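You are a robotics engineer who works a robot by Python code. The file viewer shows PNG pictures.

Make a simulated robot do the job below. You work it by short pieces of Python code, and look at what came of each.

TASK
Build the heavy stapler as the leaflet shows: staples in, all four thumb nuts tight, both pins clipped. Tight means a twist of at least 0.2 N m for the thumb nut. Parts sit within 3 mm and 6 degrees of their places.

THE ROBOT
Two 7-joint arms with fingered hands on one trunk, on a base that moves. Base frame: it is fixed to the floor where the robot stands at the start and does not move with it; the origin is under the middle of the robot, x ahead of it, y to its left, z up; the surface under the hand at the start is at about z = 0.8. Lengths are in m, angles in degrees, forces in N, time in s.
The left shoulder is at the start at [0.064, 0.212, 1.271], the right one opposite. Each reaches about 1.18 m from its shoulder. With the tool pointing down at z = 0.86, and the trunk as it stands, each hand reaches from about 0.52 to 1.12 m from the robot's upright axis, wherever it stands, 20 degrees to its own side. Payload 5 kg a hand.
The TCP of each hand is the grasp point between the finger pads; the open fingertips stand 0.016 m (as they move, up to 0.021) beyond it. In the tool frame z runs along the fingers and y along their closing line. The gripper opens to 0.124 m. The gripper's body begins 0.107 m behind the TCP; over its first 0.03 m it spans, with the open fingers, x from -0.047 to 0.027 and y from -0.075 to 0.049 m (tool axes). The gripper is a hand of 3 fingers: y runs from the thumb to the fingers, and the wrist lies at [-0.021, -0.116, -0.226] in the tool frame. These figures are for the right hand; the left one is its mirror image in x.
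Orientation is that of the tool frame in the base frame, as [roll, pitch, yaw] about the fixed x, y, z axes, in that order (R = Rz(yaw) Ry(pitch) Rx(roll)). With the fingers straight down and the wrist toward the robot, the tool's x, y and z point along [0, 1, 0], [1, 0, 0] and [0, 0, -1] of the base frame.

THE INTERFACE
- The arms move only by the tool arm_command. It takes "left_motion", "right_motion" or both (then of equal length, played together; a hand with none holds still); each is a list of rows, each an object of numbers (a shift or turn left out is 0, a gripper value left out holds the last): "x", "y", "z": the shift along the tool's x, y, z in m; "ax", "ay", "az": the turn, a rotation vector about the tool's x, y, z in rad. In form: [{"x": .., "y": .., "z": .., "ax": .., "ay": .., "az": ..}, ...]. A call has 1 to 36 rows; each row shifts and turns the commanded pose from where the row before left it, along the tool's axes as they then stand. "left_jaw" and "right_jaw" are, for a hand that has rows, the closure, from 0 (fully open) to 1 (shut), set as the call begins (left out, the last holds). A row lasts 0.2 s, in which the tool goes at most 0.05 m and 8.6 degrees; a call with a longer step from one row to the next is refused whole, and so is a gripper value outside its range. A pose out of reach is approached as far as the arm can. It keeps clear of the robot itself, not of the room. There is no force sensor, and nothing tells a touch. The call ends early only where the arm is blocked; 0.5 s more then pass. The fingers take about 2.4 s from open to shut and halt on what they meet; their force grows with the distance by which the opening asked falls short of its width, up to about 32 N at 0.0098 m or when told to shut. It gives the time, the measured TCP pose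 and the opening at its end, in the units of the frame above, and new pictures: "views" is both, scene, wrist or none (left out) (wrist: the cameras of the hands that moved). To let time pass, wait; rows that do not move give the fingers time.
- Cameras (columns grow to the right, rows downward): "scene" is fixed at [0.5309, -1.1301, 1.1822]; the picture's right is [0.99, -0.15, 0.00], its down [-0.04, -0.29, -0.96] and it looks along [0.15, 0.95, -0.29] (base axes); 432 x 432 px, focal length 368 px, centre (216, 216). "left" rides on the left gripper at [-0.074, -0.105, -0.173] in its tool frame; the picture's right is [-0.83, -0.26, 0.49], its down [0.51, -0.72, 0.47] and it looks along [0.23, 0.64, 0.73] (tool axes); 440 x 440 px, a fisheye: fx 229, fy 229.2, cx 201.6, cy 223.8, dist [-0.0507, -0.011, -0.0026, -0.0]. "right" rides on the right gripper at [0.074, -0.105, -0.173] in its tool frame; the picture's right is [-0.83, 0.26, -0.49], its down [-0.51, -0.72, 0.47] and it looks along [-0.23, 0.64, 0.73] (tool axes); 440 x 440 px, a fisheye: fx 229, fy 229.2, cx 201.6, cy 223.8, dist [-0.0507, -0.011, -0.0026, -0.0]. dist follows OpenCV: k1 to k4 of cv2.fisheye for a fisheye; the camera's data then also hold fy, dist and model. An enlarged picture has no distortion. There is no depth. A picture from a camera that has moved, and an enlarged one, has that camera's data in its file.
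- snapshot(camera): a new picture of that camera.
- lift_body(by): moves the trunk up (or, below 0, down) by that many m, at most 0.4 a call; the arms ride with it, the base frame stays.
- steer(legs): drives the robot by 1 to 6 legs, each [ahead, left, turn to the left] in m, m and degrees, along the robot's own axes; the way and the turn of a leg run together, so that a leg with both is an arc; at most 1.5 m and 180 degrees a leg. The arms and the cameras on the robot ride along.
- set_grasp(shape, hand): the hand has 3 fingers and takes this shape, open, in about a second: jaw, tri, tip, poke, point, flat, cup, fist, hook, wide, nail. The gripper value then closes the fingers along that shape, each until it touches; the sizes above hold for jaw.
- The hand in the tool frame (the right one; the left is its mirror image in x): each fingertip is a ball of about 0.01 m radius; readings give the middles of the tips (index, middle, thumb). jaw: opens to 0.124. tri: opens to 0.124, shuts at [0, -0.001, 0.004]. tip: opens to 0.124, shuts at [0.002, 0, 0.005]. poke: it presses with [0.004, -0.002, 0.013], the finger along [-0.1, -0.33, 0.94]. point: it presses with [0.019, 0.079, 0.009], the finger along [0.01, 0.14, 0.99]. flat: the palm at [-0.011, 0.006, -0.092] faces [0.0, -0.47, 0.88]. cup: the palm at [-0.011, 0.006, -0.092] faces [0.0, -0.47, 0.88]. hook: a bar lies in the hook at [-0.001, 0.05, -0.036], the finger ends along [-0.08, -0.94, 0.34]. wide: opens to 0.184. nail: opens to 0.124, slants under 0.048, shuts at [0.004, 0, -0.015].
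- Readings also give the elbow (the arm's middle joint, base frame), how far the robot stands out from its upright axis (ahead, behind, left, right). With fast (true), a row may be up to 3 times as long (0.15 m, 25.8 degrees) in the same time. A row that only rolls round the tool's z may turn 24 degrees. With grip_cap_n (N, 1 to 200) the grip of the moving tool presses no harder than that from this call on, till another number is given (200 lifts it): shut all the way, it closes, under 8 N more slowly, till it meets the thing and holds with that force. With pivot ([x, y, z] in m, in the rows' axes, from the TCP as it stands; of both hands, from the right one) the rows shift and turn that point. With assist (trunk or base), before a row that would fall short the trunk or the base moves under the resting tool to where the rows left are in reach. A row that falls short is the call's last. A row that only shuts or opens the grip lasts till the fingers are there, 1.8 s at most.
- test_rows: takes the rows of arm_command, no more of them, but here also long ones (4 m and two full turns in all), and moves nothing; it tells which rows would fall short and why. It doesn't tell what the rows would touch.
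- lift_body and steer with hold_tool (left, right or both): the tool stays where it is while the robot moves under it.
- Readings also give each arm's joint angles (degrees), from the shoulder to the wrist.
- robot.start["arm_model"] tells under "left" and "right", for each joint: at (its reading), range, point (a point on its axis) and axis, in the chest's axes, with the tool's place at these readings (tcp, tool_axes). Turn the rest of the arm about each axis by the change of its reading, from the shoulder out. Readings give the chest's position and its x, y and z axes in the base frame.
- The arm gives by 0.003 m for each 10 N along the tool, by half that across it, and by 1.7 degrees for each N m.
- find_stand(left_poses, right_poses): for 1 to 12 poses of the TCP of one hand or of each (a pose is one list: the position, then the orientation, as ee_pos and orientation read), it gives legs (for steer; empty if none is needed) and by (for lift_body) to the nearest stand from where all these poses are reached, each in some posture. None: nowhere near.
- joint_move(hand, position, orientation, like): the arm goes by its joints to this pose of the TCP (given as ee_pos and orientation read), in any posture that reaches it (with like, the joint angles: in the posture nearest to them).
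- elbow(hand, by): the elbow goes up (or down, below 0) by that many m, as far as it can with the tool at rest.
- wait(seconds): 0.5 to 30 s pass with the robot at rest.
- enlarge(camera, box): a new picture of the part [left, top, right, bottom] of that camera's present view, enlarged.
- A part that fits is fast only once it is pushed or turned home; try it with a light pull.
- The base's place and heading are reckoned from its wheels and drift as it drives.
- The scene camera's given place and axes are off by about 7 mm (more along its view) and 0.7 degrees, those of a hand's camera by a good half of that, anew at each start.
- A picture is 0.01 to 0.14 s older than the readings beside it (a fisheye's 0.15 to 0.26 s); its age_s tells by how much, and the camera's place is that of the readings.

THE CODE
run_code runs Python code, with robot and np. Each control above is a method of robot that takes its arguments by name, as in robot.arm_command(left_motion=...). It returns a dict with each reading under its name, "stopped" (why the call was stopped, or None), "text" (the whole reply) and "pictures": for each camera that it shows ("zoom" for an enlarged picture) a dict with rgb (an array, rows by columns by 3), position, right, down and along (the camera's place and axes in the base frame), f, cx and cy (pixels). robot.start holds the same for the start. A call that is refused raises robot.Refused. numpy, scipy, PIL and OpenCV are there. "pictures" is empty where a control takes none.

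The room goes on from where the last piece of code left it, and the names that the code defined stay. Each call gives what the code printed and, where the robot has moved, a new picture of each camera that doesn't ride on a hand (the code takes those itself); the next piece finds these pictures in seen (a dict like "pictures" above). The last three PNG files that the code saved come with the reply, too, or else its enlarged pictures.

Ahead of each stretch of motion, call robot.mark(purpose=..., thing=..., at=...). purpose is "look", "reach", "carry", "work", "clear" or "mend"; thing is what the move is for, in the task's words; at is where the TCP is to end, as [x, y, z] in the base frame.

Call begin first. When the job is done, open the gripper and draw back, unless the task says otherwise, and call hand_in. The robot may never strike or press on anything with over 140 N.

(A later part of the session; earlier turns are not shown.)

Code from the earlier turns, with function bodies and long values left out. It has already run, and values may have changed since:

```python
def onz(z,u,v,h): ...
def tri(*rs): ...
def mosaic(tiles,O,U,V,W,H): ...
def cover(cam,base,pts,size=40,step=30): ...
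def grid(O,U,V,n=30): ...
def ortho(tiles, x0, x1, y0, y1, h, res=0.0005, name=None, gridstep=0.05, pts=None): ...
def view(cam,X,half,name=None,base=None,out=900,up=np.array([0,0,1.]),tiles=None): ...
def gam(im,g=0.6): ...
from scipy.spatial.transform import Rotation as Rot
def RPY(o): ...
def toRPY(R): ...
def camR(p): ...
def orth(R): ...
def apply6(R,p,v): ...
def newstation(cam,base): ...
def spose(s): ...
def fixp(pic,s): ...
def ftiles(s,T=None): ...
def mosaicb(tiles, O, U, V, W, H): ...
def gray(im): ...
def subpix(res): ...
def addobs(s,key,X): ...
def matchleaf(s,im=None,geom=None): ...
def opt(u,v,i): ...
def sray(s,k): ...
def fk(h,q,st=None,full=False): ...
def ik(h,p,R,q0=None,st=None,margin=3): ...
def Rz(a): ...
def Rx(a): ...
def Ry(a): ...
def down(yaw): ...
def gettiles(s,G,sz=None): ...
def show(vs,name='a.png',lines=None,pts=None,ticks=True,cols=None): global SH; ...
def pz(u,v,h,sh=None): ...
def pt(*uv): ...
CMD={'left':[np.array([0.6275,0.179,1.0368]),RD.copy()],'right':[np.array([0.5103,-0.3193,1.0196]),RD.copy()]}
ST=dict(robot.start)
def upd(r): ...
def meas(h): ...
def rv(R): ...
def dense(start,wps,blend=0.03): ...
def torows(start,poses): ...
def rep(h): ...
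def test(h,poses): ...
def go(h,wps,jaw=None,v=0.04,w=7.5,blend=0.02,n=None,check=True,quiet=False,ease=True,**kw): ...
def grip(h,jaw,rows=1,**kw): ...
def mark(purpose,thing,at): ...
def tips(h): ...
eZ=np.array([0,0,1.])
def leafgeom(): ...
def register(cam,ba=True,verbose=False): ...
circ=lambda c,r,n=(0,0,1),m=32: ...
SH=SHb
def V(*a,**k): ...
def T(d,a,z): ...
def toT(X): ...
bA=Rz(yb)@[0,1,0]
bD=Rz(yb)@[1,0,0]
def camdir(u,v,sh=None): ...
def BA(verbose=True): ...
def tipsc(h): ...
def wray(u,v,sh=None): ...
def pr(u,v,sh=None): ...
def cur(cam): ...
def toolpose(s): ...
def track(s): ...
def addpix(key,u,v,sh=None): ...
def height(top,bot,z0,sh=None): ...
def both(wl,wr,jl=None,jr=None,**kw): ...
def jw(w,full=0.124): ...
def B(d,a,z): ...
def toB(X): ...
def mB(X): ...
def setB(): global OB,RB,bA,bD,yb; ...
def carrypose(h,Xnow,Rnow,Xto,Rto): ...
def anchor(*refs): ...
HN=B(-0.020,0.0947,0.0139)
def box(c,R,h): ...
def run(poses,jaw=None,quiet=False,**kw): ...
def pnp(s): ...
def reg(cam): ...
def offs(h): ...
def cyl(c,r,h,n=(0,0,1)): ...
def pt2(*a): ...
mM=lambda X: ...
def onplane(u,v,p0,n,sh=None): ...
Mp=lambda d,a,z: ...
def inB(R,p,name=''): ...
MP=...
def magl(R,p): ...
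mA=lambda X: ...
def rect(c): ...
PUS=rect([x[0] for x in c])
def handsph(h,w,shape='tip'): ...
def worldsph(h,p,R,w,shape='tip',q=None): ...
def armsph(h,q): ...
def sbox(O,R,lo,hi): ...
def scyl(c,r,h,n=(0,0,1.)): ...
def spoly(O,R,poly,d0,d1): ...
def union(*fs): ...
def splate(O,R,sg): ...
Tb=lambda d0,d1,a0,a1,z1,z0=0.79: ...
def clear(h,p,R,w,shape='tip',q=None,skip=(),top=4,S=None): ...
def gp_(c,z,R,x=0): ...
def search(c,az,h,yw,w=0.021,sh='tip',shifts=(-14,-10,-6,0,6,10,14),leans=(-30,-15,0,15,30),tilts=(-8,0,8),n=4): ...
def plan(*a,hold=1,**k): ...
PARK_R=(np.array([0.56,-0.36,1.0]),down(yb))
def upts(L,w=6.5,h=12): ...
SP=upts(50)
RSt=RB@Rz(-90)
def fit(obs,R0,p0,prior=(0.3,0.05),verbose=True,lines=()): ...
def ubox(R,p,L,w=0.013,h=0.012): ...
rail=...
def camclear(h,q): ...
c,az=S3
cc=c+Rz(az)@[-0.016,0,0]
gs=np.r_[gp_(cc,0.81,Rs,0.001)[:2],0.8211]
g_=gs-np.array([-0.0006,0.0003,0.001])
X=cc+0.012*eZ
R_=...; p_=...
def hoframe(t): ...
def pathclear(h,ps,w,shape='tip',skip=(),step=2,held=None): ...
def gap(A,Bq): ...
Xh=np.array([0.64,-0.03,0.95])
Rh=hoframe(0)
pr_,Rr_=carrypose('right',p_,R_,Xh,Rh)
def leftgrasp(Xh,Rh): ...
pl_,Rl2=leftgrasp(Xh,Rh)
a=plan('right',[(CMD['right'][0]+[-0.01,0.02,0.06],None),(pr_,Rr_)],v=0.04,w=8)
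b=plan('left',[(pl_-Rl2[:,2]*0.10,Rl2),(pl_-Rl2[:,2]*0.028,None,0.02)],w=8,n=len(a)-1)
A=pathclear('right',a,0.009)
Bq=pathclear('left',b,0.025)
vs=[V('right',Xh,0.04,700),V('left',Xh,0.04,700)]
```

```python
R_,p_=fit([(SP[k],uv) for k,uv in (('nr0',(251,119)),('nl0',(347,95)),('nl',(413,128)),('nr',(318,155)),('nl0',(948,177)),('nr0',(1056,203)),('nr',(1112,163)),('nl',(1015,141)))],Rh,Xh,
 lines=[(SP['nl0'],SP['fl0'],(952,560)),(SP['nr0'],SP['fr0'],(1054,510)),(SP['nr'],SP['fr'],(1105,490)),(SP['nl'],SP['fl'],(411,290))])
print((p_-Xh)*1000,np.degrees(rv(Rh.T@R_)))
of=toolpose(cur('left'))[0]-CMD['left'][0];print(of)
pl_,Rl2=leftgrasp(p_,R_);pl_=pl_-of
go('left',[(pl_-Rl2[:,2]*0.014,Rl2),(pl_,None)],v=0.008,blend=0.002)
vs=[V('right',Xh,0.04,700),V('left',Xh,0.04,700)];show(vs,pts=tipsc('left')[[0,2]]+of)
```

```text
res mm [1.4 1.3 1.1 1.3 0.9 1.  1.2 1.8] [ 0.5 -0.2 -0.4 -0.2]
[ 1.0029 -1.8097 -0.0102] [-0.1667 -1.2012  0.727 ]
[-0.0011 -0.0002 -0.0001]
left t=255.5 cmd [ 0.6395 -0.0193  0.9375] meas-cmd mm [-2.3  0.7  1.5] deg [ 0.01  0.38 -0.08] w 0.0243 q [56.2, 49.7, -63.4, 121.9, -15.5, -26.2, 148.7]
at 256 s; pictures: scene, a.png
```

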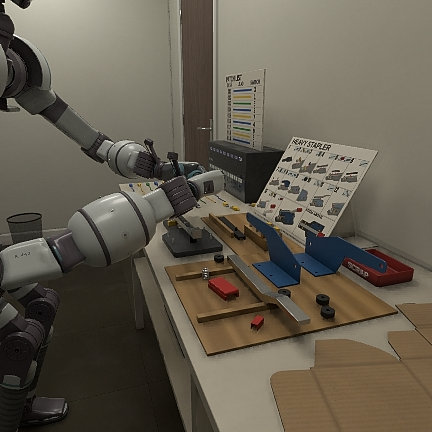

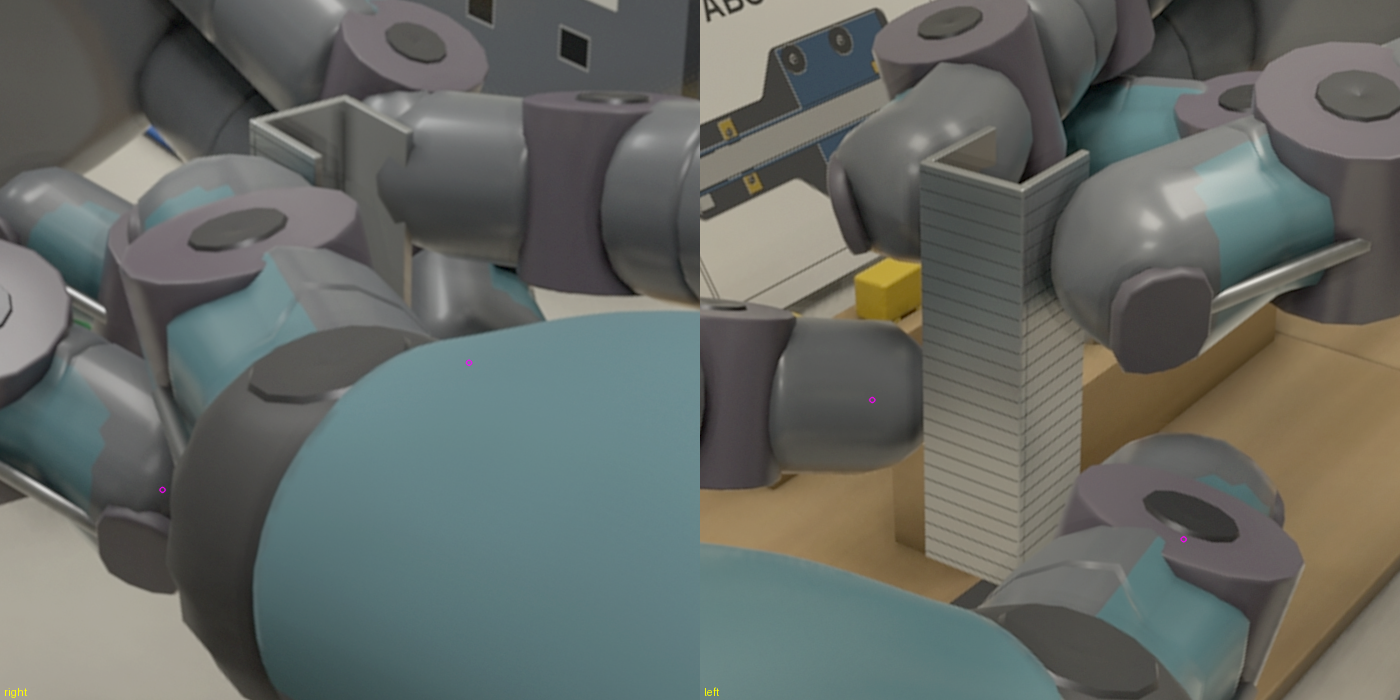

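```python
ob=[(SP[k],uv) for k,uv in (('nr0',(250,120)),('nl0',(346,96)),('nl',(412,129)),('nr',(318,156)),('nl0',(920,163)),('nr0',(1023,191)),('nr',(1087,151)),('nl',(994,128)),('fl0',(926,555)))]
ln=[(SP['nr0'],SP['fr0'],(1021,550)),(SP['nr'],SP['fr'],(1080,470)),(SP['nl'],SP['fl'],(410,290))]
R_,p_=fit(ob,Rh,Xh,lines=ln)
pt_,Rt_=toolpose(cur('left'));G0=p_+R_@[0.0125,0,-0.012]
print('closed-face point in left tool',((G0-pt_)@Rt_*1000).round(1),'meas',((G0-meas('left')[0])@Rt_*1000).round(1),ST['left_fingertips'])
R2,p2=fit(ob[4:],R_,p_,lines=ln[:2],prior=(0.02,0.003));print('mono',((p2+R2@[0.0125,0,-0.012]-pt_)@Rt_*1000).round(1))
R2,p2=fit(ob[:4],R_,p_,lines=ln[2:],prior=(0.02,0.003));pt2_,Rt2=toolpose(cur('right'));print('in right tool',((p2-pt2_)@Rt2*1000).round(1))
```

```text
res mm [0.4 0.4 0.2 0.5 0.3 0.3 0.4 0.7 0.3] [-0.  -0.2 -0. ]
closed-face point in left tool [ 0.7 -0.3 -2.1] meas [ 1.3  2.5 -0.3] [[-0.0028, 0.0212, 0.0046], [0.013, -0.0045, -0.0554], [0.0004, -0.0224, 0.0044]]
res mm [0.3 0.1 0.3 0.6 0.3] [-0.1 -0.1]
mono [ 0.4 -0.6 -2.7]
res mm [0.3 0.2 0.1 0.3] [-0.1]
in right tool [-14.9  -0.3   5.8]
at 256 s; pictures: none, as the robot has not moved
```

```python
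go('left',[(CMD['left'][0]-CMD['left'][1][:,2]*0.003,None)],v=0.003,quiet=True)
grip('left',1,grip_cap_n=3);print(ST['left_fingertips'])
if ST['left_fingertips'][0][1]-ST['left_fingertips'][2][1]>0.032: grip('left',1);print(ST['left_fingertips'])
assert ST['left_fingertips'][0][1]-ST['left_fingertips'][2][1]<0.032
grip('right',jw(0.028),grip_cap_n=12)
go('right',[(CMD['right'][0]-CMD['right'][1][:,2]*0.04,None)],v=0.02)
print(ST['left_fingertips'])
vs=[V('right',Xh,0.04,700),V('left',Xh,0.04,700)];show(vs)
```

```text
left t=257.7 cmd [ 0.6388 -0.0165  0.9382] meas-cmd mm [-1.3 -1.8  1.8] deg [ 0.01  0.38 -0.08] w 0.008 q [56.0, 50.1, -63.2, 122.2, -15.5, -26.2, 148.7]
[[-0.0024, 0.0159, 0.0062], [0.0131, -0.0044, -0.0612], [-0.0001, -0.0132, 0.0035]]
right t=259.4 cmd [ 0.642  -0.0341  0.9654] meas-cmd mm [ 0.6 -0.7  0.4] deg [ 0.27 -0.15  0.06] w 0.0285 q [34.2, 32.1, -19.0, 109.9, 97.1, -39.1, 29.9]
right t=260.7 cmd [ 0.6479 -0.0735  0.9685] meas-cmd mm [ 0.5 -0.5 -0.4] deg [ 0.27 -0.15  0.06] w 0.0284 q [33.4, 33.7, -15.5, 108.4, 101.9, -42.1, 26.6]
[[-0.0024, 0.0159, 0.0062], [0.0131, -0.0036, -0.064], [-0.0007, -0.0146, 0.0042]]
at 261 s; pictures: scene, a.png
```

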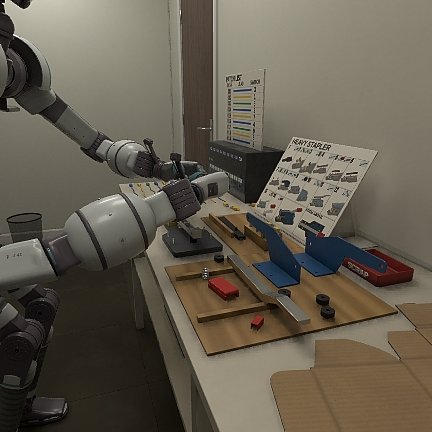

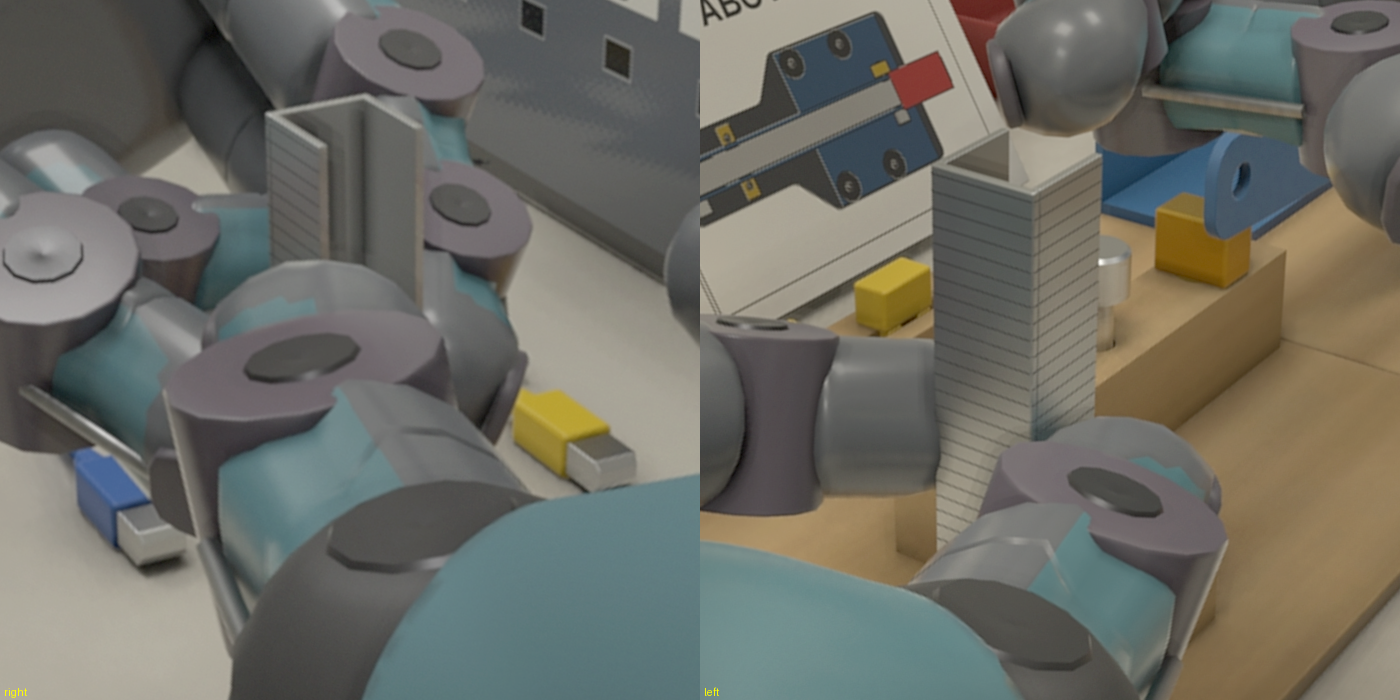

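```python
R_,p_=fit([(SP[k],uv) for k,uv in (('nr0',(267,114)),('nl0',(366,95)),('nl',(421,127)),('nr',(325,145)),('nl0',(932,166)),('nr0',(1035,198)),('nr',(1101,156)),('nl',(1006,130)))],Rh,Xh,
 lines=[(SP['nl0'],SP['fl0'],(938,545)),(SP['nr0'],SP['fr0'],(1032,435)),(SP['nr'],SP['fr'],(1095,410)),(SP['nl'],SP['fl'],(422,300))])
RS2=np.c_[bA,bD,-eZ];pp,RR=carrypose('left',p_,R_,B(-0.0003,0.0455,0.0415),RS2);print(toB(pp)*1000,toB(OB+RR[:,2]))
b=plan('left',[(pp+0.045*eZ+0.01*bA,RR),(pp,None,0.012)],w=8);a=plan('right',[(CMD['right'][0]+[0,-0.10,0.02],CMD['right'][1]),PARK_R],w=8,v=0.045)
n=max(len(a),len(b));a+=[a[-1]]*(n-len(a));b+=[b[-1]]*(n-len(b))
A=pathclear('right',a,0.028);Bq=pathclear('left',b,0.009);print([round(gap(x,y)*1000) for x,y in zip(A,Bq)])
assert test('right',a) and test('left',b)
mark('carry','staples',pp)
run({'left':b,'right':a})
reg('right')
X=B(0,0.05,0.043);vs=[V('left',X,0.045,640),V('right',X,0.045,640),V('scene',X,0.03,640)];show(vs)
```

```text
res mm [1.1 0.9 0.6 1.4 0.7 1.  0.7 1.2] [ 0.3 -0.  -0.5 -0.1]
[-1.0016 57.3248 56.9737] [ 0.0202  0.2556 -0.9666]
right 18 rows; ik err 0.0 end q [ 30.  82.  -8. 133.  62. -63.  35.] cam 96 [('plateA', (70.2, 0)), ('mag', (73.1, 0)), ('table', (80.2, 0)), ('base', (146.6, 4))]
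left 18 rows; ik err 0.0 end q [ 122.    6. -120.  113.   59.  -93.  121.] cam 113 [('mag', (9.2, 16)), ('base', (38.9, 16)), ('table', (59.0, 16)), ('fence', (109.8, 2))]
[51, 51, 124, 124, 154, 154, 177, 177, 181, 181, 142, 142, 110, 110, 107, 107, 110, 110]
left t=264.6 cmd [ 0.578  -0.0838  0.8752] meas-cmd mm [-1.  -1.2  0.6] deg [0.13 0.33 0.06] w 0.0078 q [106.6, 12.1, -104.6, 112.9, 47.6, -107.2, 110.3]
right t=264.6 cmd [ 0.56 -0.36  1.  ] meas-cmd mm [-0.9  0.  -0.2] deg [ 0.43 -0.11  0.03] w 0.0284 q [29.6, 81.6, -7.4, 132.6, 62.4, -62.3, 35.0]
right leaf pts 115 true-cmd mm [-0.  -0.9  0.2] deg [ 0.43 -0.06 -0.05]
at 265 s; pictures: scene, a.png
```

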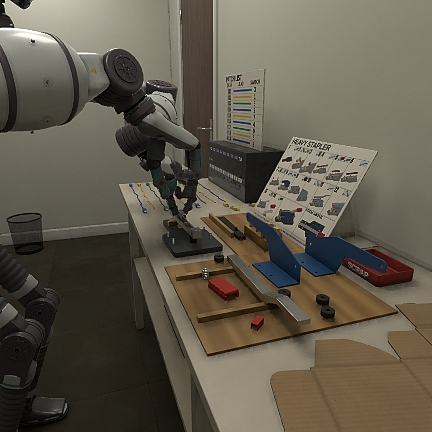

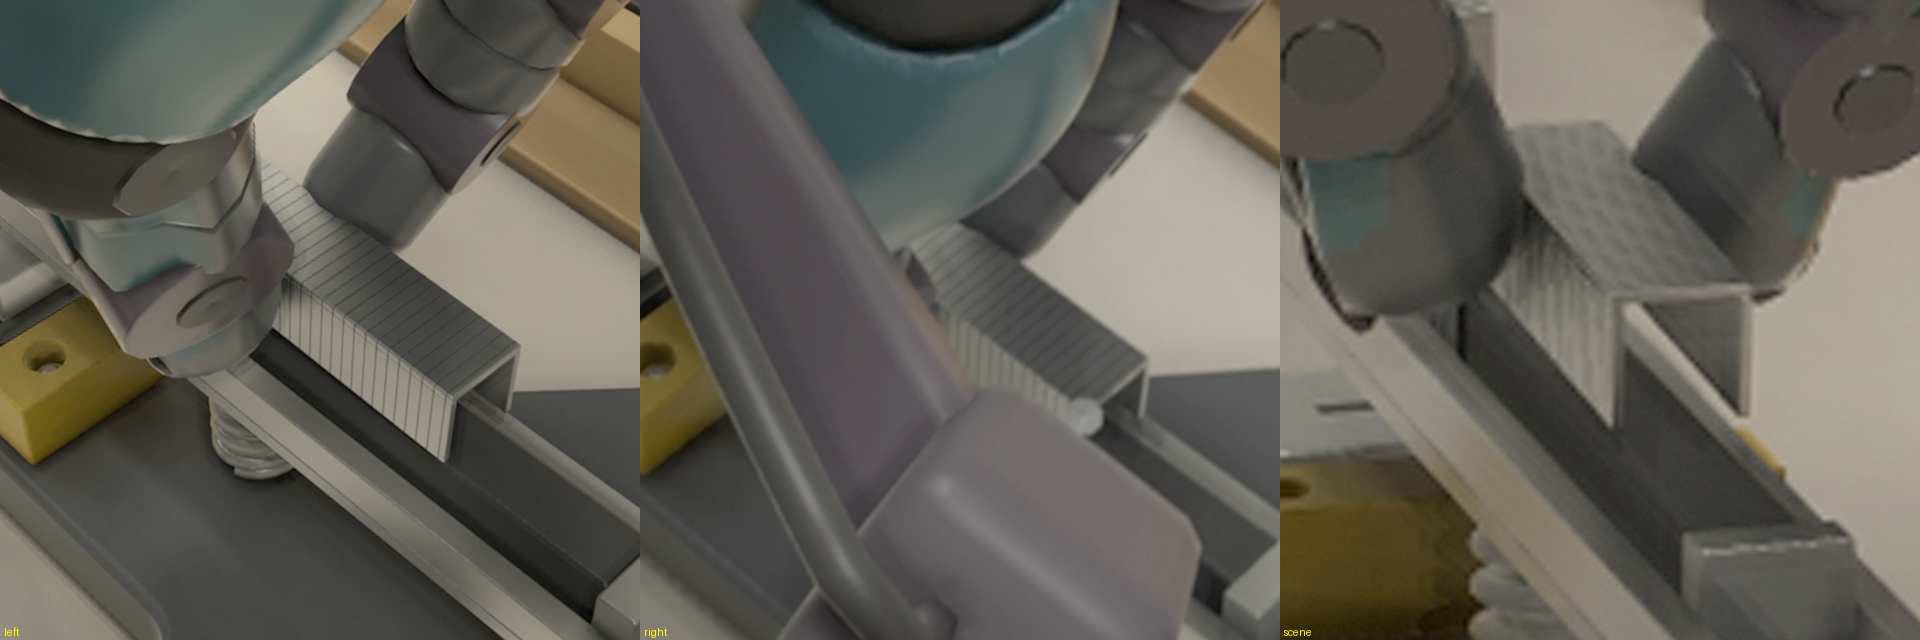

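```python
anchor((HN,(45,356)))
R_,p_=fit([(SP[k],uv) for k,uv in (('fl',(519,345)),('fr',(453,399)),('fr0',(446,461)),('fl0',(513,410)),('fl',(1148,356)),('fl0',(1144,417)),('fr',(1614,297)),('fl',(1749,286)),('fr0',(1614,430)),('fl0',(1749,414)),('nl',(1603,120)))],RSt,B(0,0.0455,0.053),
 lines=[(SP['nl'],SP['fl'],(262,160)),(SP['nr0'],SP['fr0'],(275,327)),(SP['nr'],SP['fr'],(287,275)),(SP['nr0'],SP['fr0'],(1490,285))])
inB(R_@Rz(90),p_)
print('stop in scene',mB(onplane(1699,548,B(0,-0.0125,0),bA)),mB(onplane(1852,538,B(0,-0.0125,0),bA)),'strip1 end near leg',mB(onplane(1459,330,B(0,0.073,0),bA)))
def redraw(lines=None,pts=None,sel=None):
    vs,cols,w=SH;out=[]
    for v in vs:
        v2=dict(v);R,p=spose(v['s']);D=R@v['Rs'].T;v2.update(position=p,right=D@v['right'],down=D@v['down'],along=D@v['along'],Rs=R);out.append(v2)
    show(out if sel is None else [out[i] for i in sel],lines=lines,pts=pts,cols=cols if sel is None else None)
redraw(ubox(R_,p_,0.05)+rail,sel=[0,2])
```

```text
left shift [-0.9 -0.3 -0.5]
res mm [0.5 0.4 0.3 0.5 0.7 0.7 0.1 0.3 0.7 0.3 0.4] [-0.1 -0.  -0.1  0.4]
 in B: pos [-0.6 45.1 55.3] rot deg (about d,a,z) [1.85 0.19 0.5 ]
stop in scene [ -8.1 -12.5  41. ] [  6.1 -12.5  40.7] strip1 end near leg [-7.6 73.  35.8]
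at 265 s; pictures: a.png
```

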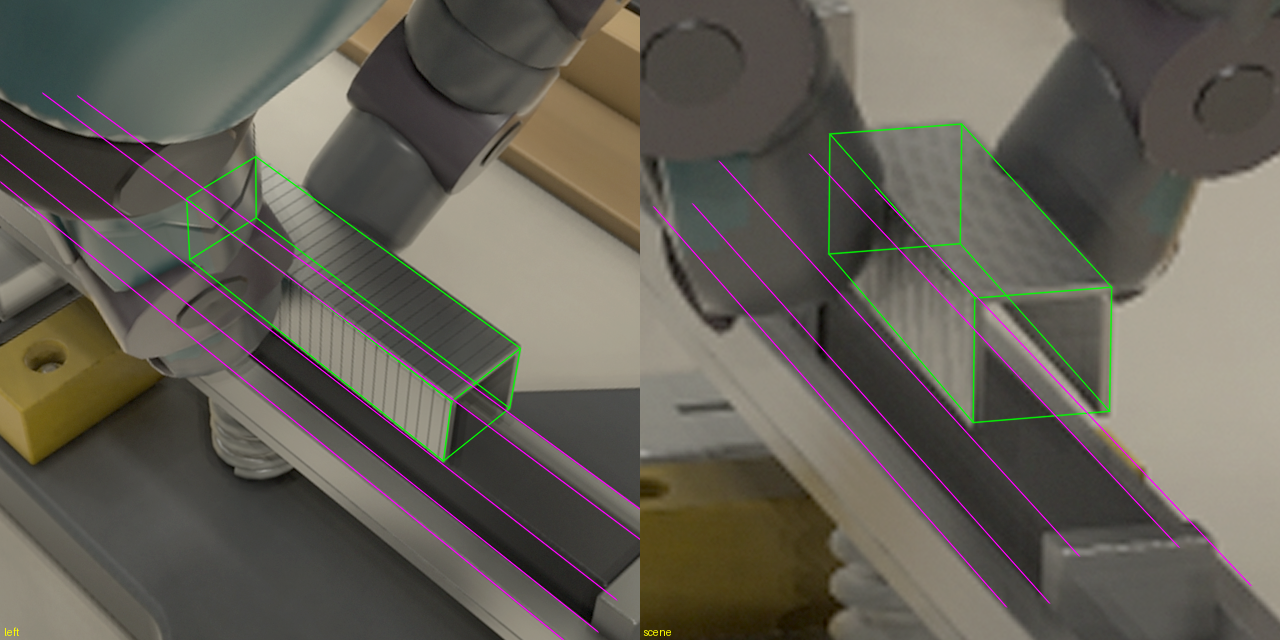

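```python
pp,RR=carrypose('left',p_,R_,B(-0.0006,0.0458,0.0468),RSt)
go('left',[(pp+0.006*eZ,RR,0.003),(pp,None,0.003),(pp+0.0022*bA,None,0.002)],blend=0)
X=B(0,0.05,0.04);va=[V('left',X,0.045,600),V('scene',X,0.03,600)];show(va)
```

```text
left t=266.1 cmd [ 0.5774 -0.0809  0.8664] meas-cmd mm [-1.7  0.   1.8] deg [-0.08  0.16 -0.32] w 0.0078 q [108.8, 12.6, -108.1, 114.2, 47.7, -103.0, 113.3]
at 266 s; pictures: scene, a.png
```

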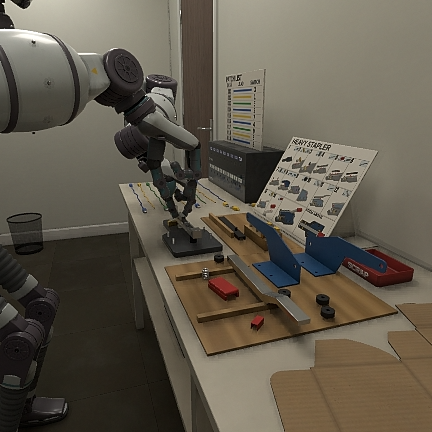

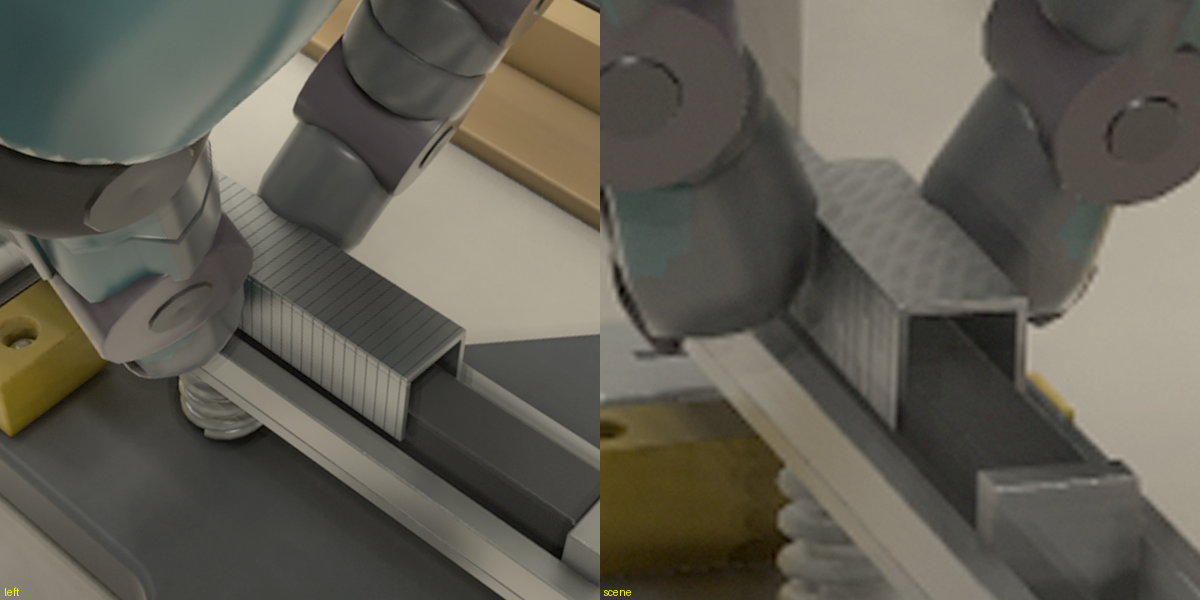

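```python
grip('left',jw(0.026),quiet=True,grip_cap_n=12)
c,az=PUS;Rs=down(az-90);gs=np.r_[gp_(c,0.81,Rs,0.0012)[:2],0.8215];q=ik('right',gs,Rs)[0];print(q,camclear('right',q))
PARK_L=(np.array([0.67,0.11,0.93]),down(-10))
mark('reach','red pusher',gs)
both([(CMD['left'][0]+0.035*eZ,None,0.02),PARK_L],[(gs+0.07*eZ+[-0.01,0.02,0],Rs),(gs+0.02*eZ,None,0.02)],jr=jw(0.022))
reg('left');reg('right');print(ST['right_fingertips'],offs('right'))
vs=[V('right',c+0.005*eZ,0.035,640),V('scene',c+0.005*eZ,0.035,640),V('left',B(0,0.05,0.035),0.075,640)];show(vs,lines=ubox(Rz(az),c,0.027),pts=tipsc('right')[[0,2]]+offs('right'))
```

```text
[ 37.4989  63.4079 -18.4834  99.0999  32.1098 -70.5224  61.0436] 108
left t=270.6 cmd [0.67 0.11 0.93] meas-cmd mm [-2.4 -2.6  1.2] deg [ 0.18 -0.13  0.2 ] w 0.0231 q [116.4, 48.4, -108.5, 121.8, 44.5, -62.9, 78.4]
right t=270.6 cmd [ 0.6843 -0.5977  0.8415] meas-cmd mm [-1.   0.7 -1.7] deg [0.05 0.22 0.03] w 0.0225 q [36.8, 62.9, -16.0, 100.0, 32.5, -72.6, 59.6]
left leaf pts 114 true-cmd mm [-2.  -2.4  0.9] deg [ 0.24 -0.2   0.19]
right leaf pts 0 true-cmd mm [-1.2 -0.3 -2.2] deg [ 0.18 -0.03 -0.16]
[[0.0018, 0.0209, 0.005], [-0.0134, -0.0049, -0.0564], [0.0, -0.0216, 0.0041]] [-0.0011  0.0002 -0.0019]
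at 271 s; pictures: scene, a.png
```

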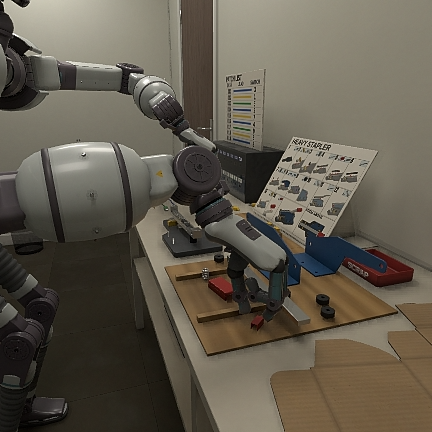

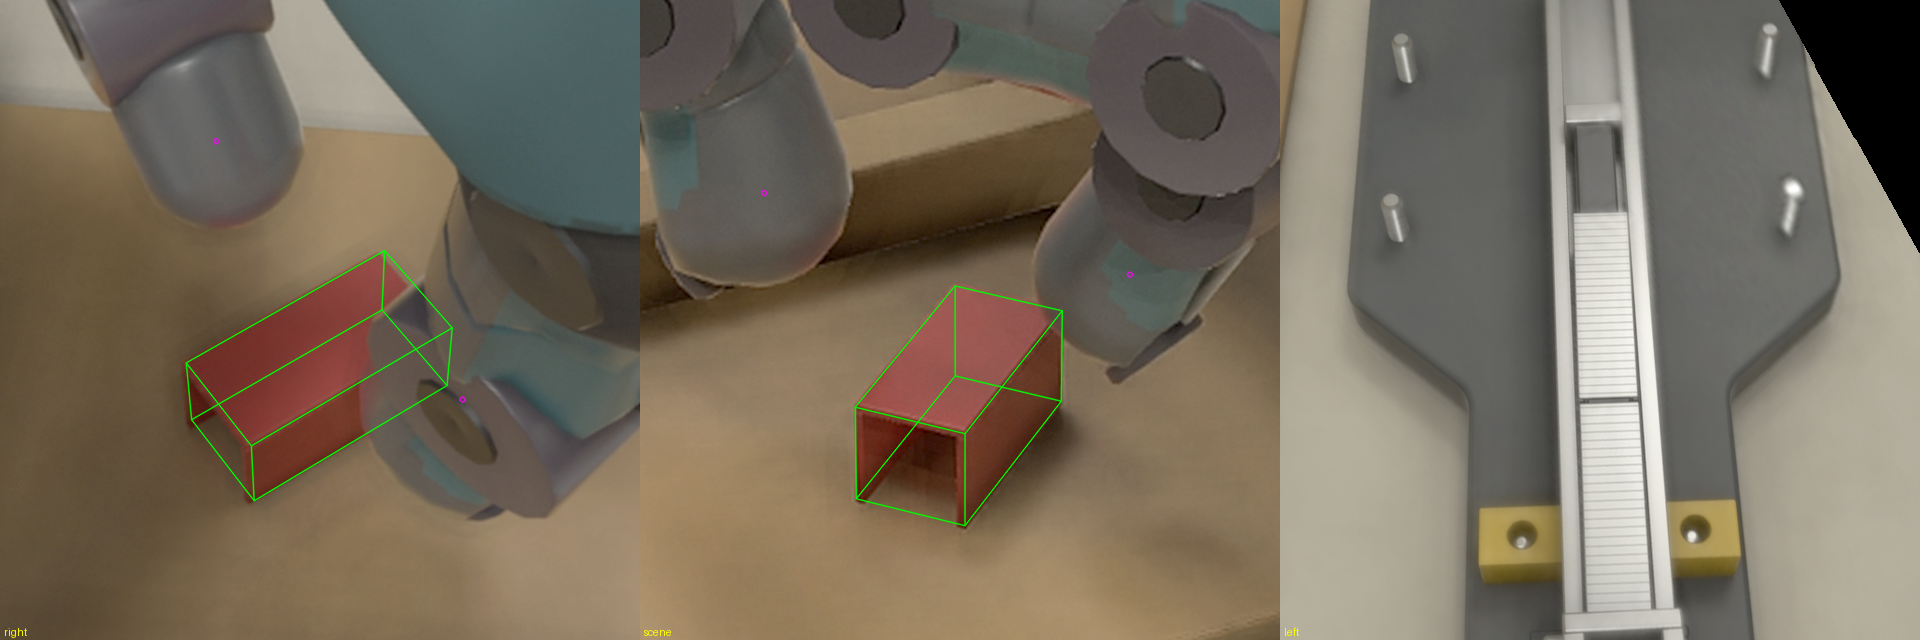

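```python
anchor((HN,(1695,528)),(B(0.02,0.0947,0.0139),(1522,534)))
zs=OB[2]+0.0394
print('s2 rear',mB(pz(1600,213,zs)),'s2 front',mB(pz(1608,397,zs)),'s1 rear',mB(pz(1608,404,zs)),'stop front top',mB(pz(1593,121,OB[2]+0.0403)),'stop rear top',mB(pz(1592,105,OB[2]+0.0403)),'nose rear',mB(pz(1622,611,OB[2]+0.0523)))
g_=gs+[0.0011,-0.0002,0.0005]
go('right',[(g_,None)],v=0.006)
grip('right',1,grip_cap_n=3);print(ST['right_fingertips'])
if ST['right_fingertips'][0][1]-ST['right_fingertips'][2][1]>0.033: grip('right',1);print(ST['right_fingertips'])
mark('carry','red pusher',B(0,0.008,0.048))
go('right',[(g_+0.025*eZ,None)],v=0.012);print(ST['right_fingertips'])
X=c+0.018*eZ;vs=[V('right',X,0.03,640),V('scene',X,0.03,640)];show(vs)
```

```text
left shift [ 0.3  0.5 -0.1]
s2 rear [-0.6 23.1 39.4] s2 front [-0.6 73.  39.4] s1 rear [-0.5 74.7 39.4] stop front top [ 0.2 -4.9 40.3] stop rear top [  0.3 -10.1  40.3] nose rear [ -1.1 125.2  52.3]
right t=271.9 cmd [ 0.6854 -0.5979  0.822 ] meas-cmd mm [-1.9  0.1  1.1] deg [0.06 0.08 0.03] w 0.0226 q [36.3, 61.8, -16.4, 98.8, 31.2, -71.1, 59.7]
right t=272.7 cmd [ 0.6854 -0.5979  0.822 ] meas-cmd mm [-2.  -0.1  1.5] deg [-0.05 -0.22 -0.17] w 0.0098 q [36.3, 61.8, -16.4, 98.8, 31.1, -71.0, 59.7]
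[[0.002, 0.0171, 0.006], [-0.0134, -0.0049, -0.0564], [-0.0009, -0.015, 0.0047]]
right t=273.9 cmd [ 0.6854 -0.5979  0.847 ] meas-cmd mm [-2.6  0.3 -1.7] deg [ 0.06  0.08 -0.07] w 0.0037 q [37.1, 62.8, -15.6, 100.2, 32.7, -73.1, 59.2]
[[0.0037, 0.0155, 0.0061], [-0.0131, -0.0036, -0.0641], [0.0001, -0.0127, 0.0037]]
at 274 s; pictures: scene, a.png
```

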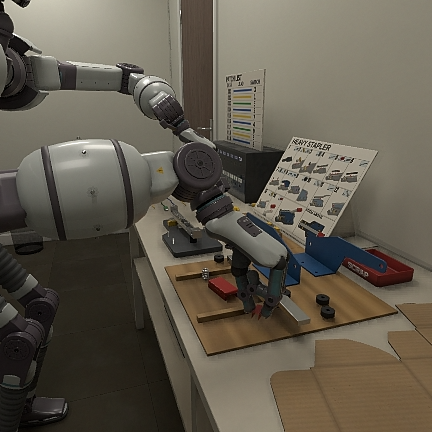

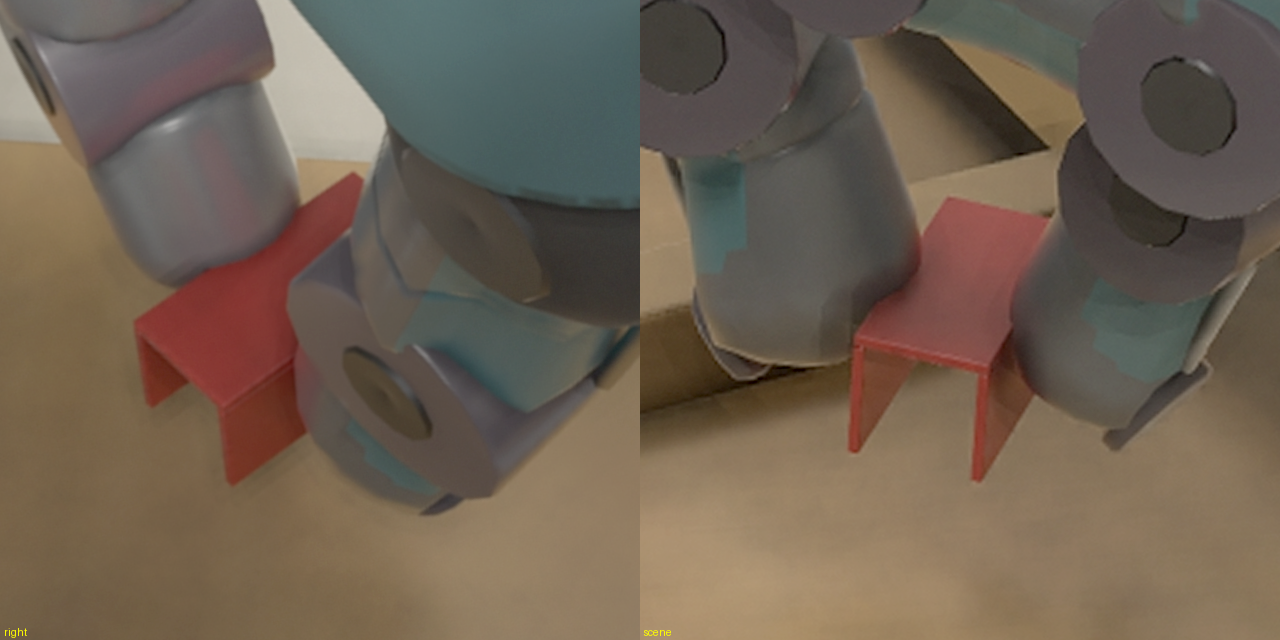

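```python
PP=upts(26.8,6.5,12.2)
R_,p_=fit([(PP[k],uv) for k,uv in (('fr',(134,322)),('fl',(220,405)),('nr',(355,173)),('fr0',(150,408)),('fl0',(231,485)),('nl',(855,340)),('nr',(987,369)),('fl',(948,198)),('nl0',(851,452)),('nr0',(979,482)))],Rz(az),X)
print(p_,np.degrees(rv(Rz(az).T@R_)),(p_-CMD['right'][0])@CMD['right'][1])
RP=RB@Rz(90);RPt=RP@Ry(10);print(toB(OB+RPt[:,0]))
def byfront(a,z,R,d=-0.0004): return B(d,a,z)-R@[0.0134,0,-0.0122]   # origin for a given front bottom edge
pp,RR=carrypose('right',p_,R_,byfront(0.0212,0.0425,RPt),RPt)
ps=plan('right',[(CMD['right'][0]+[-0.01,0.03,0.06],None),(pp+0.03*eZ-0.03*bA,RR),(pp,None,0.01)],v=0.045,blend=0.015);pathclear('right',ps,0.009)
assert test('right',ps);run({'right':ps});print(ST['right_fingertips'])
reg('left')
X=B(0,0.012,0.045);vs=[V('left',X,0.035,640),V('right',X,0.035,640),V('scene',X,0.03,640)];show(vs)
```

```text
res mm [0.8 0.8 1.8 0.6 0.4 0.5 0.5 1.7 0.7 0.5] []
[ 0.6869 -0.5966  0.8405] [ 3.6457 -1.1701  2.2908] [0.0019 0.0003 0.0065]
[ 0.      0.9848 -0.1736]
right 18 rows; ik err 0.0 end q [ 91.  52. -90. 133.  24. -83.  71.] cam 111 [('mag', (14.9, 16)), ('boardR', (38.0, 0)), ('table', (43.2, 0)), ('base', (46.1, 16))]
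right t=277.8 cmd [ 0.5884 -0.1305  0.8818] meas-cmd mm [-0.2  2.5  0.3] deg [ 0.3  -0.06 -0.27] w 0.0033 q [52.6, 40.7, -46.7, 132.8, 14.2, -93.5, 43.3]
[[0.0037, 0.0155, 0.0061], [-0.0131, -0.0036, -0.0641], [0.0014, -0.014, 0.0037]]
left leaf pts 114 true-cmd mm [-1.9 -2.3  0.8] deg [ 0.25 -0.19  0.21]
at 278 s; pictures: scene, a.png
```

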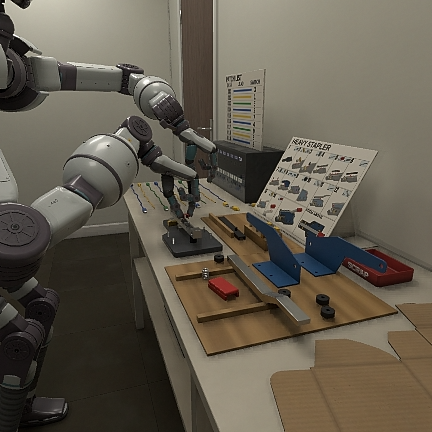

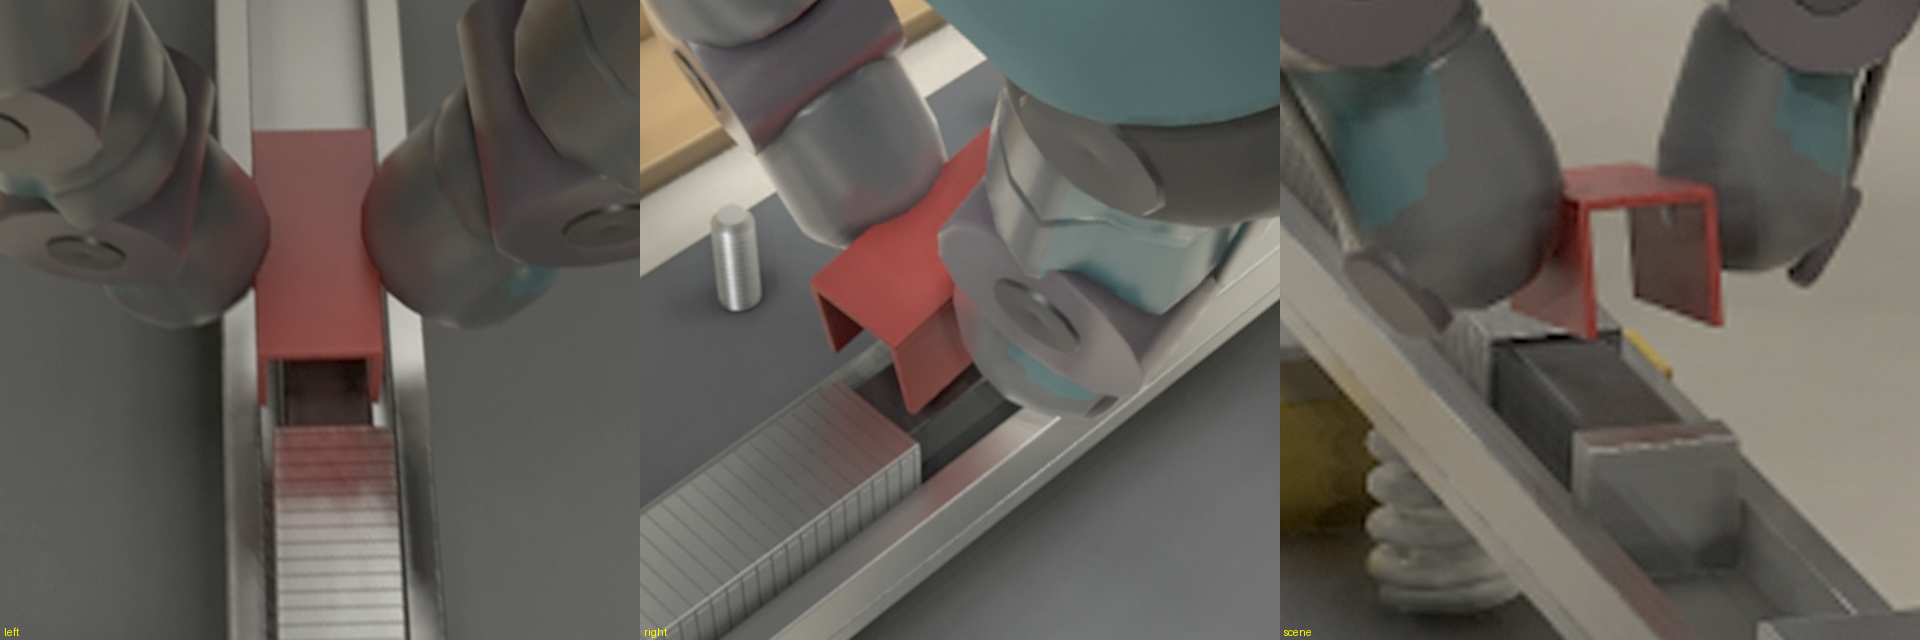

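```python
print([mB(pt(*u)[0]) for u in (((395,427),(920,445),(1490,341)),((275,427),(838,382),(1620,329)))])
s2n=pt((395,427),(1490,341))[0];s2f=pt((275,427),(1620,329))[0];print(mB(s2n),mB(s2f))
anchor((s2n,(920,445)),(s2f,(838,382)))
R_,p_=fit([(PP[k],uv) for k,uv in (('nl',(370,130)),('nr',(252,131)),('fl',(383,354)),('fr',(259,355)),('fl0',(378,401)),('fr0',(262,404)),('fr',(811,281)),('fl',(895,343)),('fr0',(834,352)),('fl0',(912,414)),('nl',(1582,203)),('nr',(1714,189)),('nl0',(1590,341)),('nr0',(1725,326)),('fr0',(1637,296)),('fr',(1632,165)))],RPt,X)
print(np.degrees(rv(RPt.T@R_)),'front bottom',mB(p_+R_@[0.0134,0,-0.0122]),'rear bottom',mB(p_+R_@[-0.0134,0,-0.0122]),(p_-CMD['right'][0])@CMD['right'][1])
```

```text
[array([-7.4, 24. , 40.3]), array([ 5.5, 24. , 40.3])]
[-7.7 23.1 40.2] [ 5.1 22.9 40.4]
right shift [-0.5 -1.8  0.3]
res mm [0.2 0.3 0.3 0.1 0.2 0.3 0.2 0.5 0.5 0.3 0.3 0.4 0.4 0.3 0.2 0.2] []
[-0.2755  0.7863  0.884 ] front bottom [ 0.3 22.4 43.8] rear bottom [ 0.7 -4.  48.8] [0.003  0.0012 0.0049]
at 278 s; pictures: none, as the robot has not moved
```

```python
w=[carrypose('right',p_,R_,byfront(a,z,R,-0.0011),R) for a,z,R in ((0.0213,0.042,RPt),(0.0213,0.0372,RPt),(0.0243,0.0372,RPt),(0.0238,0.0355,RP),(0.0238,0.0325,RP))]
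mark('carry','red pusher',w[-1][0])
go('right',[(p,R,0.0025) for p,R in w],w=3.5,blend=0)
X=B(0,0.012,0.04);vs=[V('left',X,0.035,640),V('right',X,0.035,640),V('scene',X,0.03,640)];show(vs)
```

```text
right t=280.1 cmd [ 0.5873 -0.1328  0.8677] meas-cmd mm [-0.5 -0.4 -2.2] deg [-0.    0.16 -0.16] w 0.0032 q [48.0, 43.9, -41.2, 131.8, 21.8, -84.0, 47.1]
at 280 s; pictures: scene, a.png
```

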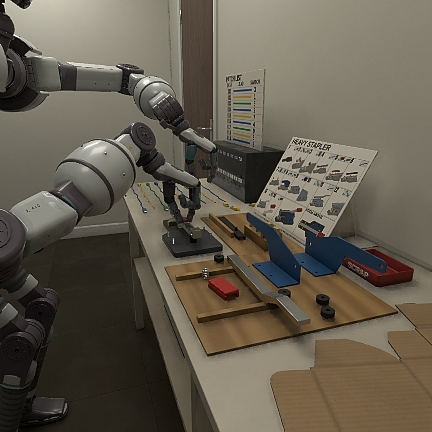

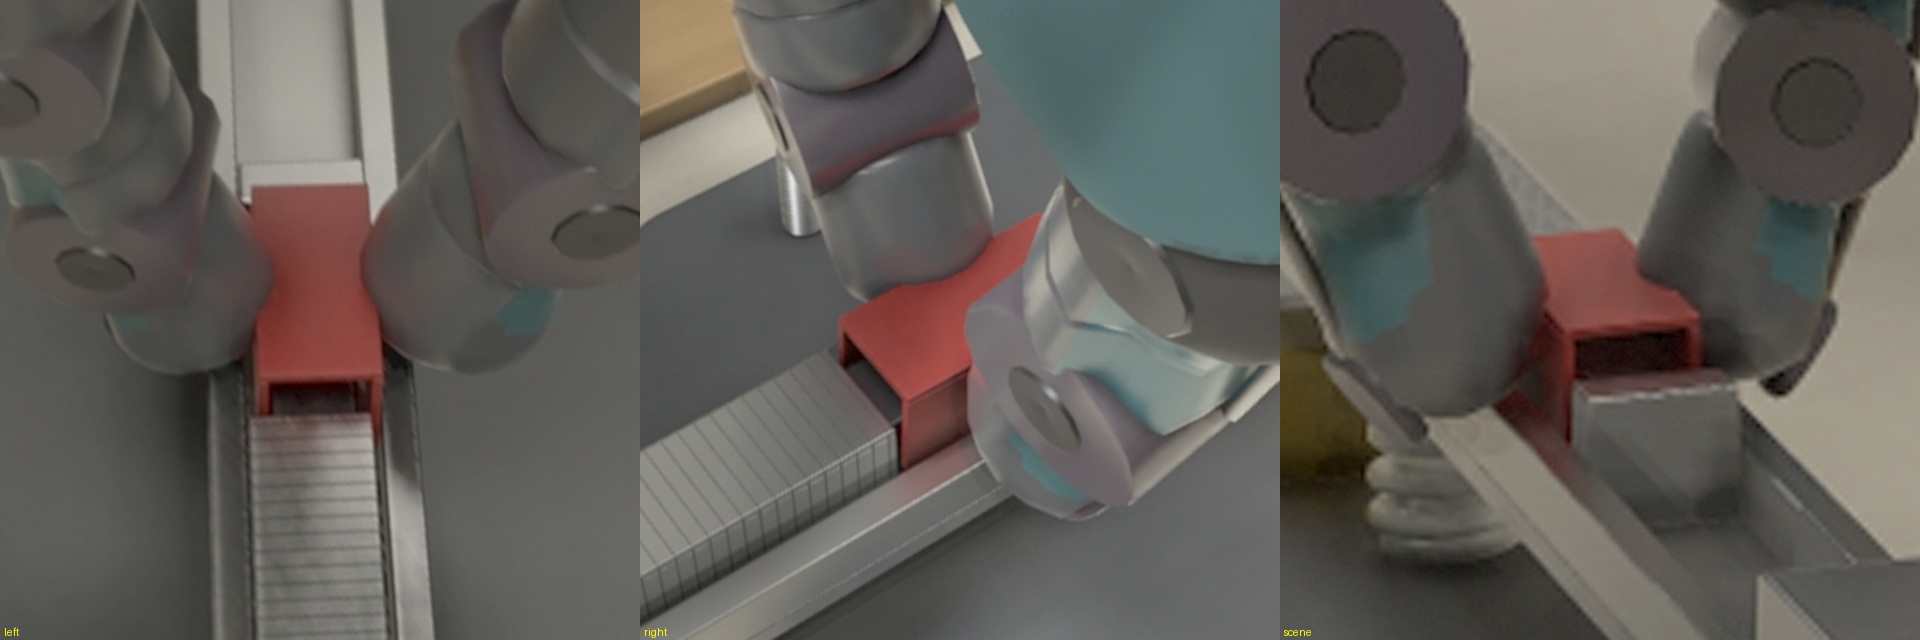

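```python
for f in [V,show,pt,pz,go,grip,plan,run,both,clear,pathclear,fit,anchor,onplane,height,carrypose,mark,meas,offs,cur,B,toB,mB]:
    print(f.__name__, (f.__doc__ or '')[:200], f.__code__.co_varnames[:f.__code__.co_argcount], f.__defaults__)
X=B(0,8,42)
vs=[V('left',X,0.03,600),V('right',X,0.03,600),V('scene',X,0.05,600)]
show(vs,'a.png')
```

```text
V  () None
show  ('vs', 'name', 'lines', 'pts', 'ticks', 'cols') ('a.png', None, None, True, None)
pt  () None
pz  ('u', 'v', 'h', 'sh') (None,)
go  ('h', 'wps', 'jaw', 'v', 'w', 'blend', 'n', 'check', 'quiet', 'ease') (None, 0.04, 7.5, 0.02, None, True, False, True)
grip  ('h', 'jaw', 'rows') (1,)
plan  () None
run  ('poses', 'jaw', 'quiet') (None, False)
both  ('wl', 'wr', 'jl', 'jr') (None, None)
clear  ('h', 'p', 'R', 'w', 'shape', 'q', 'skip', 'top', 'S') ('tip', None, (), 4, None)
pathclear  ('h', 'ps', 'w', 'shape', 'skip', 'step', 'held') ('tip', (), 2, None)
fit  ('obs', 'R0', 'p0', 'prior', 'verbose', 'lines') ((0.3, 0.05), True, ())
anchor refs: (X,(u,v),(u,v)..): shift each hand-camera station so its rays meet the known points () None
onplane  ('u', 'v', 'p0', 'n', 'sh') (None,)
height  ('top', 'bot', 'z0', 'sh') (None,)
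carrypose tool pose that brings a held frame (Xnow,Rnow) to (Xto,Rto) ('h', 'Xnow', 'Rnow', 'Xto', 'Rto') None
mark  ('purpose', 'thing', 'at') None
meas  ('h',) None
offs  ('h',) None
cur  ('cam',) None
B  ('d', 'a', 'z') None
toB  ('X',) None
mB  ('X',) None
at 280 s; pictures: a.png
```

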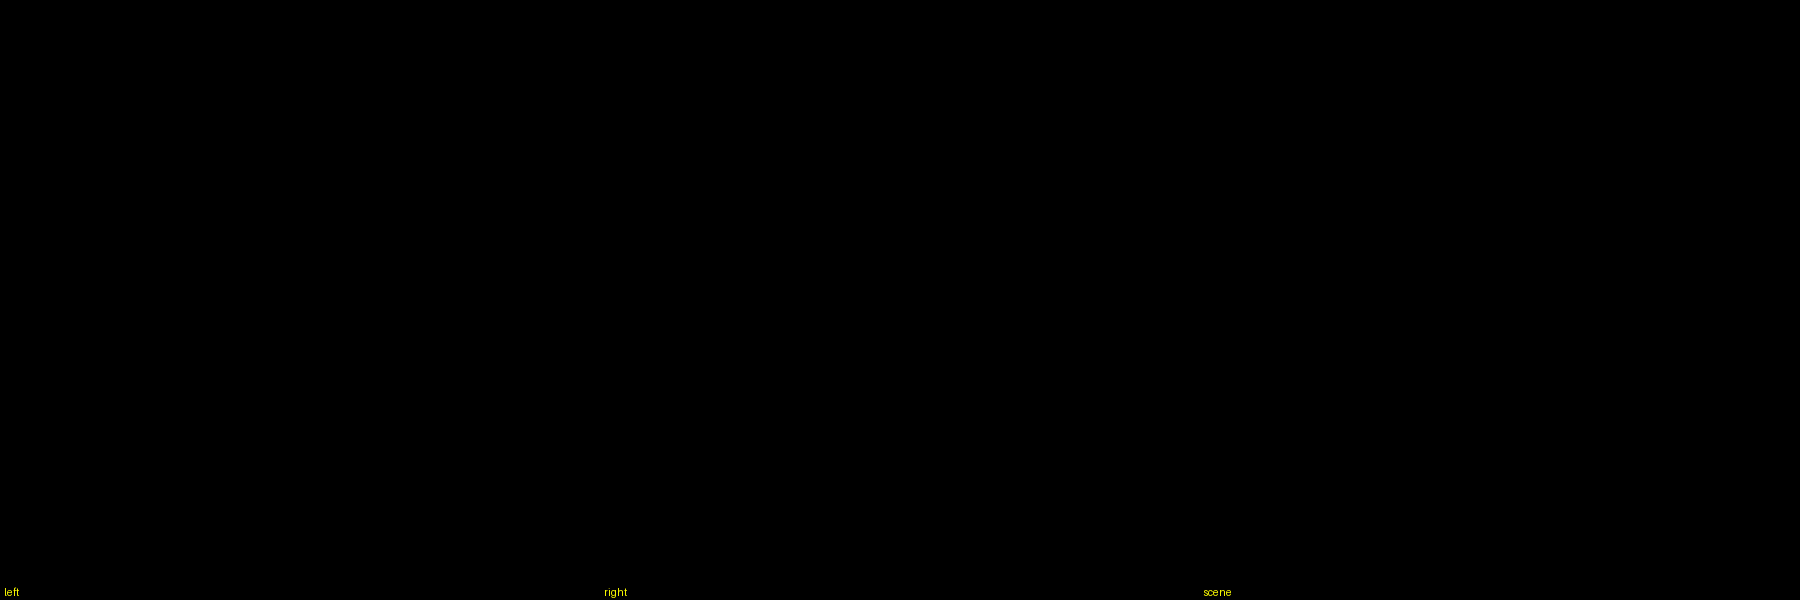

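```python
print(B(0,8,42),B(0,0.008,0.042),toB(CMD['right'][0]),mB(CMD['right'][0]))
import dis
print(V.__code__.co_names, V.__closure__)
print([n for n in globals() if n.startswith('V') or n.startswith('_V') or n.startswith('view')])
print(MP)
```

```text
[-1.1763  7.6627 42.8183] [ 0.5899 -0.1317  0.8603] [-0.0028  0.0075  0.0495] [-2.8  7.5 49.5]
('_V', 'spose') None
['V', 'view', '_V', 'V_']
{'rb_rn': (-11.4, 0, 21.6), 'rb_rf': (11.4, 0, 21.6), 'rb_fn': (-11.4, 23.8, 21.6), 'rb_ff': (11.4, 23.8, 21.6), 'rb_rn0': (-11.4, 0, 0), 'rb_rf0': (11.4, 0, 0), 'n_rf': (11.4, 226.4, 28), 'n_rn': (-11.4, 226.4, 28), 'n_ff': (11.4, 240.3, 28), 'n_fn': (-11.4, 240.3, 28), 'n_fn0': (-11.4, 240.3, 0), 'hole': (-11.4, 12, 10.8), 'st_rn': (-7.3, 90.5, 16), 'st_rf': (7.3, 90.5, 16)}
at 280 s; pictures: none, as the robot has not moved
```

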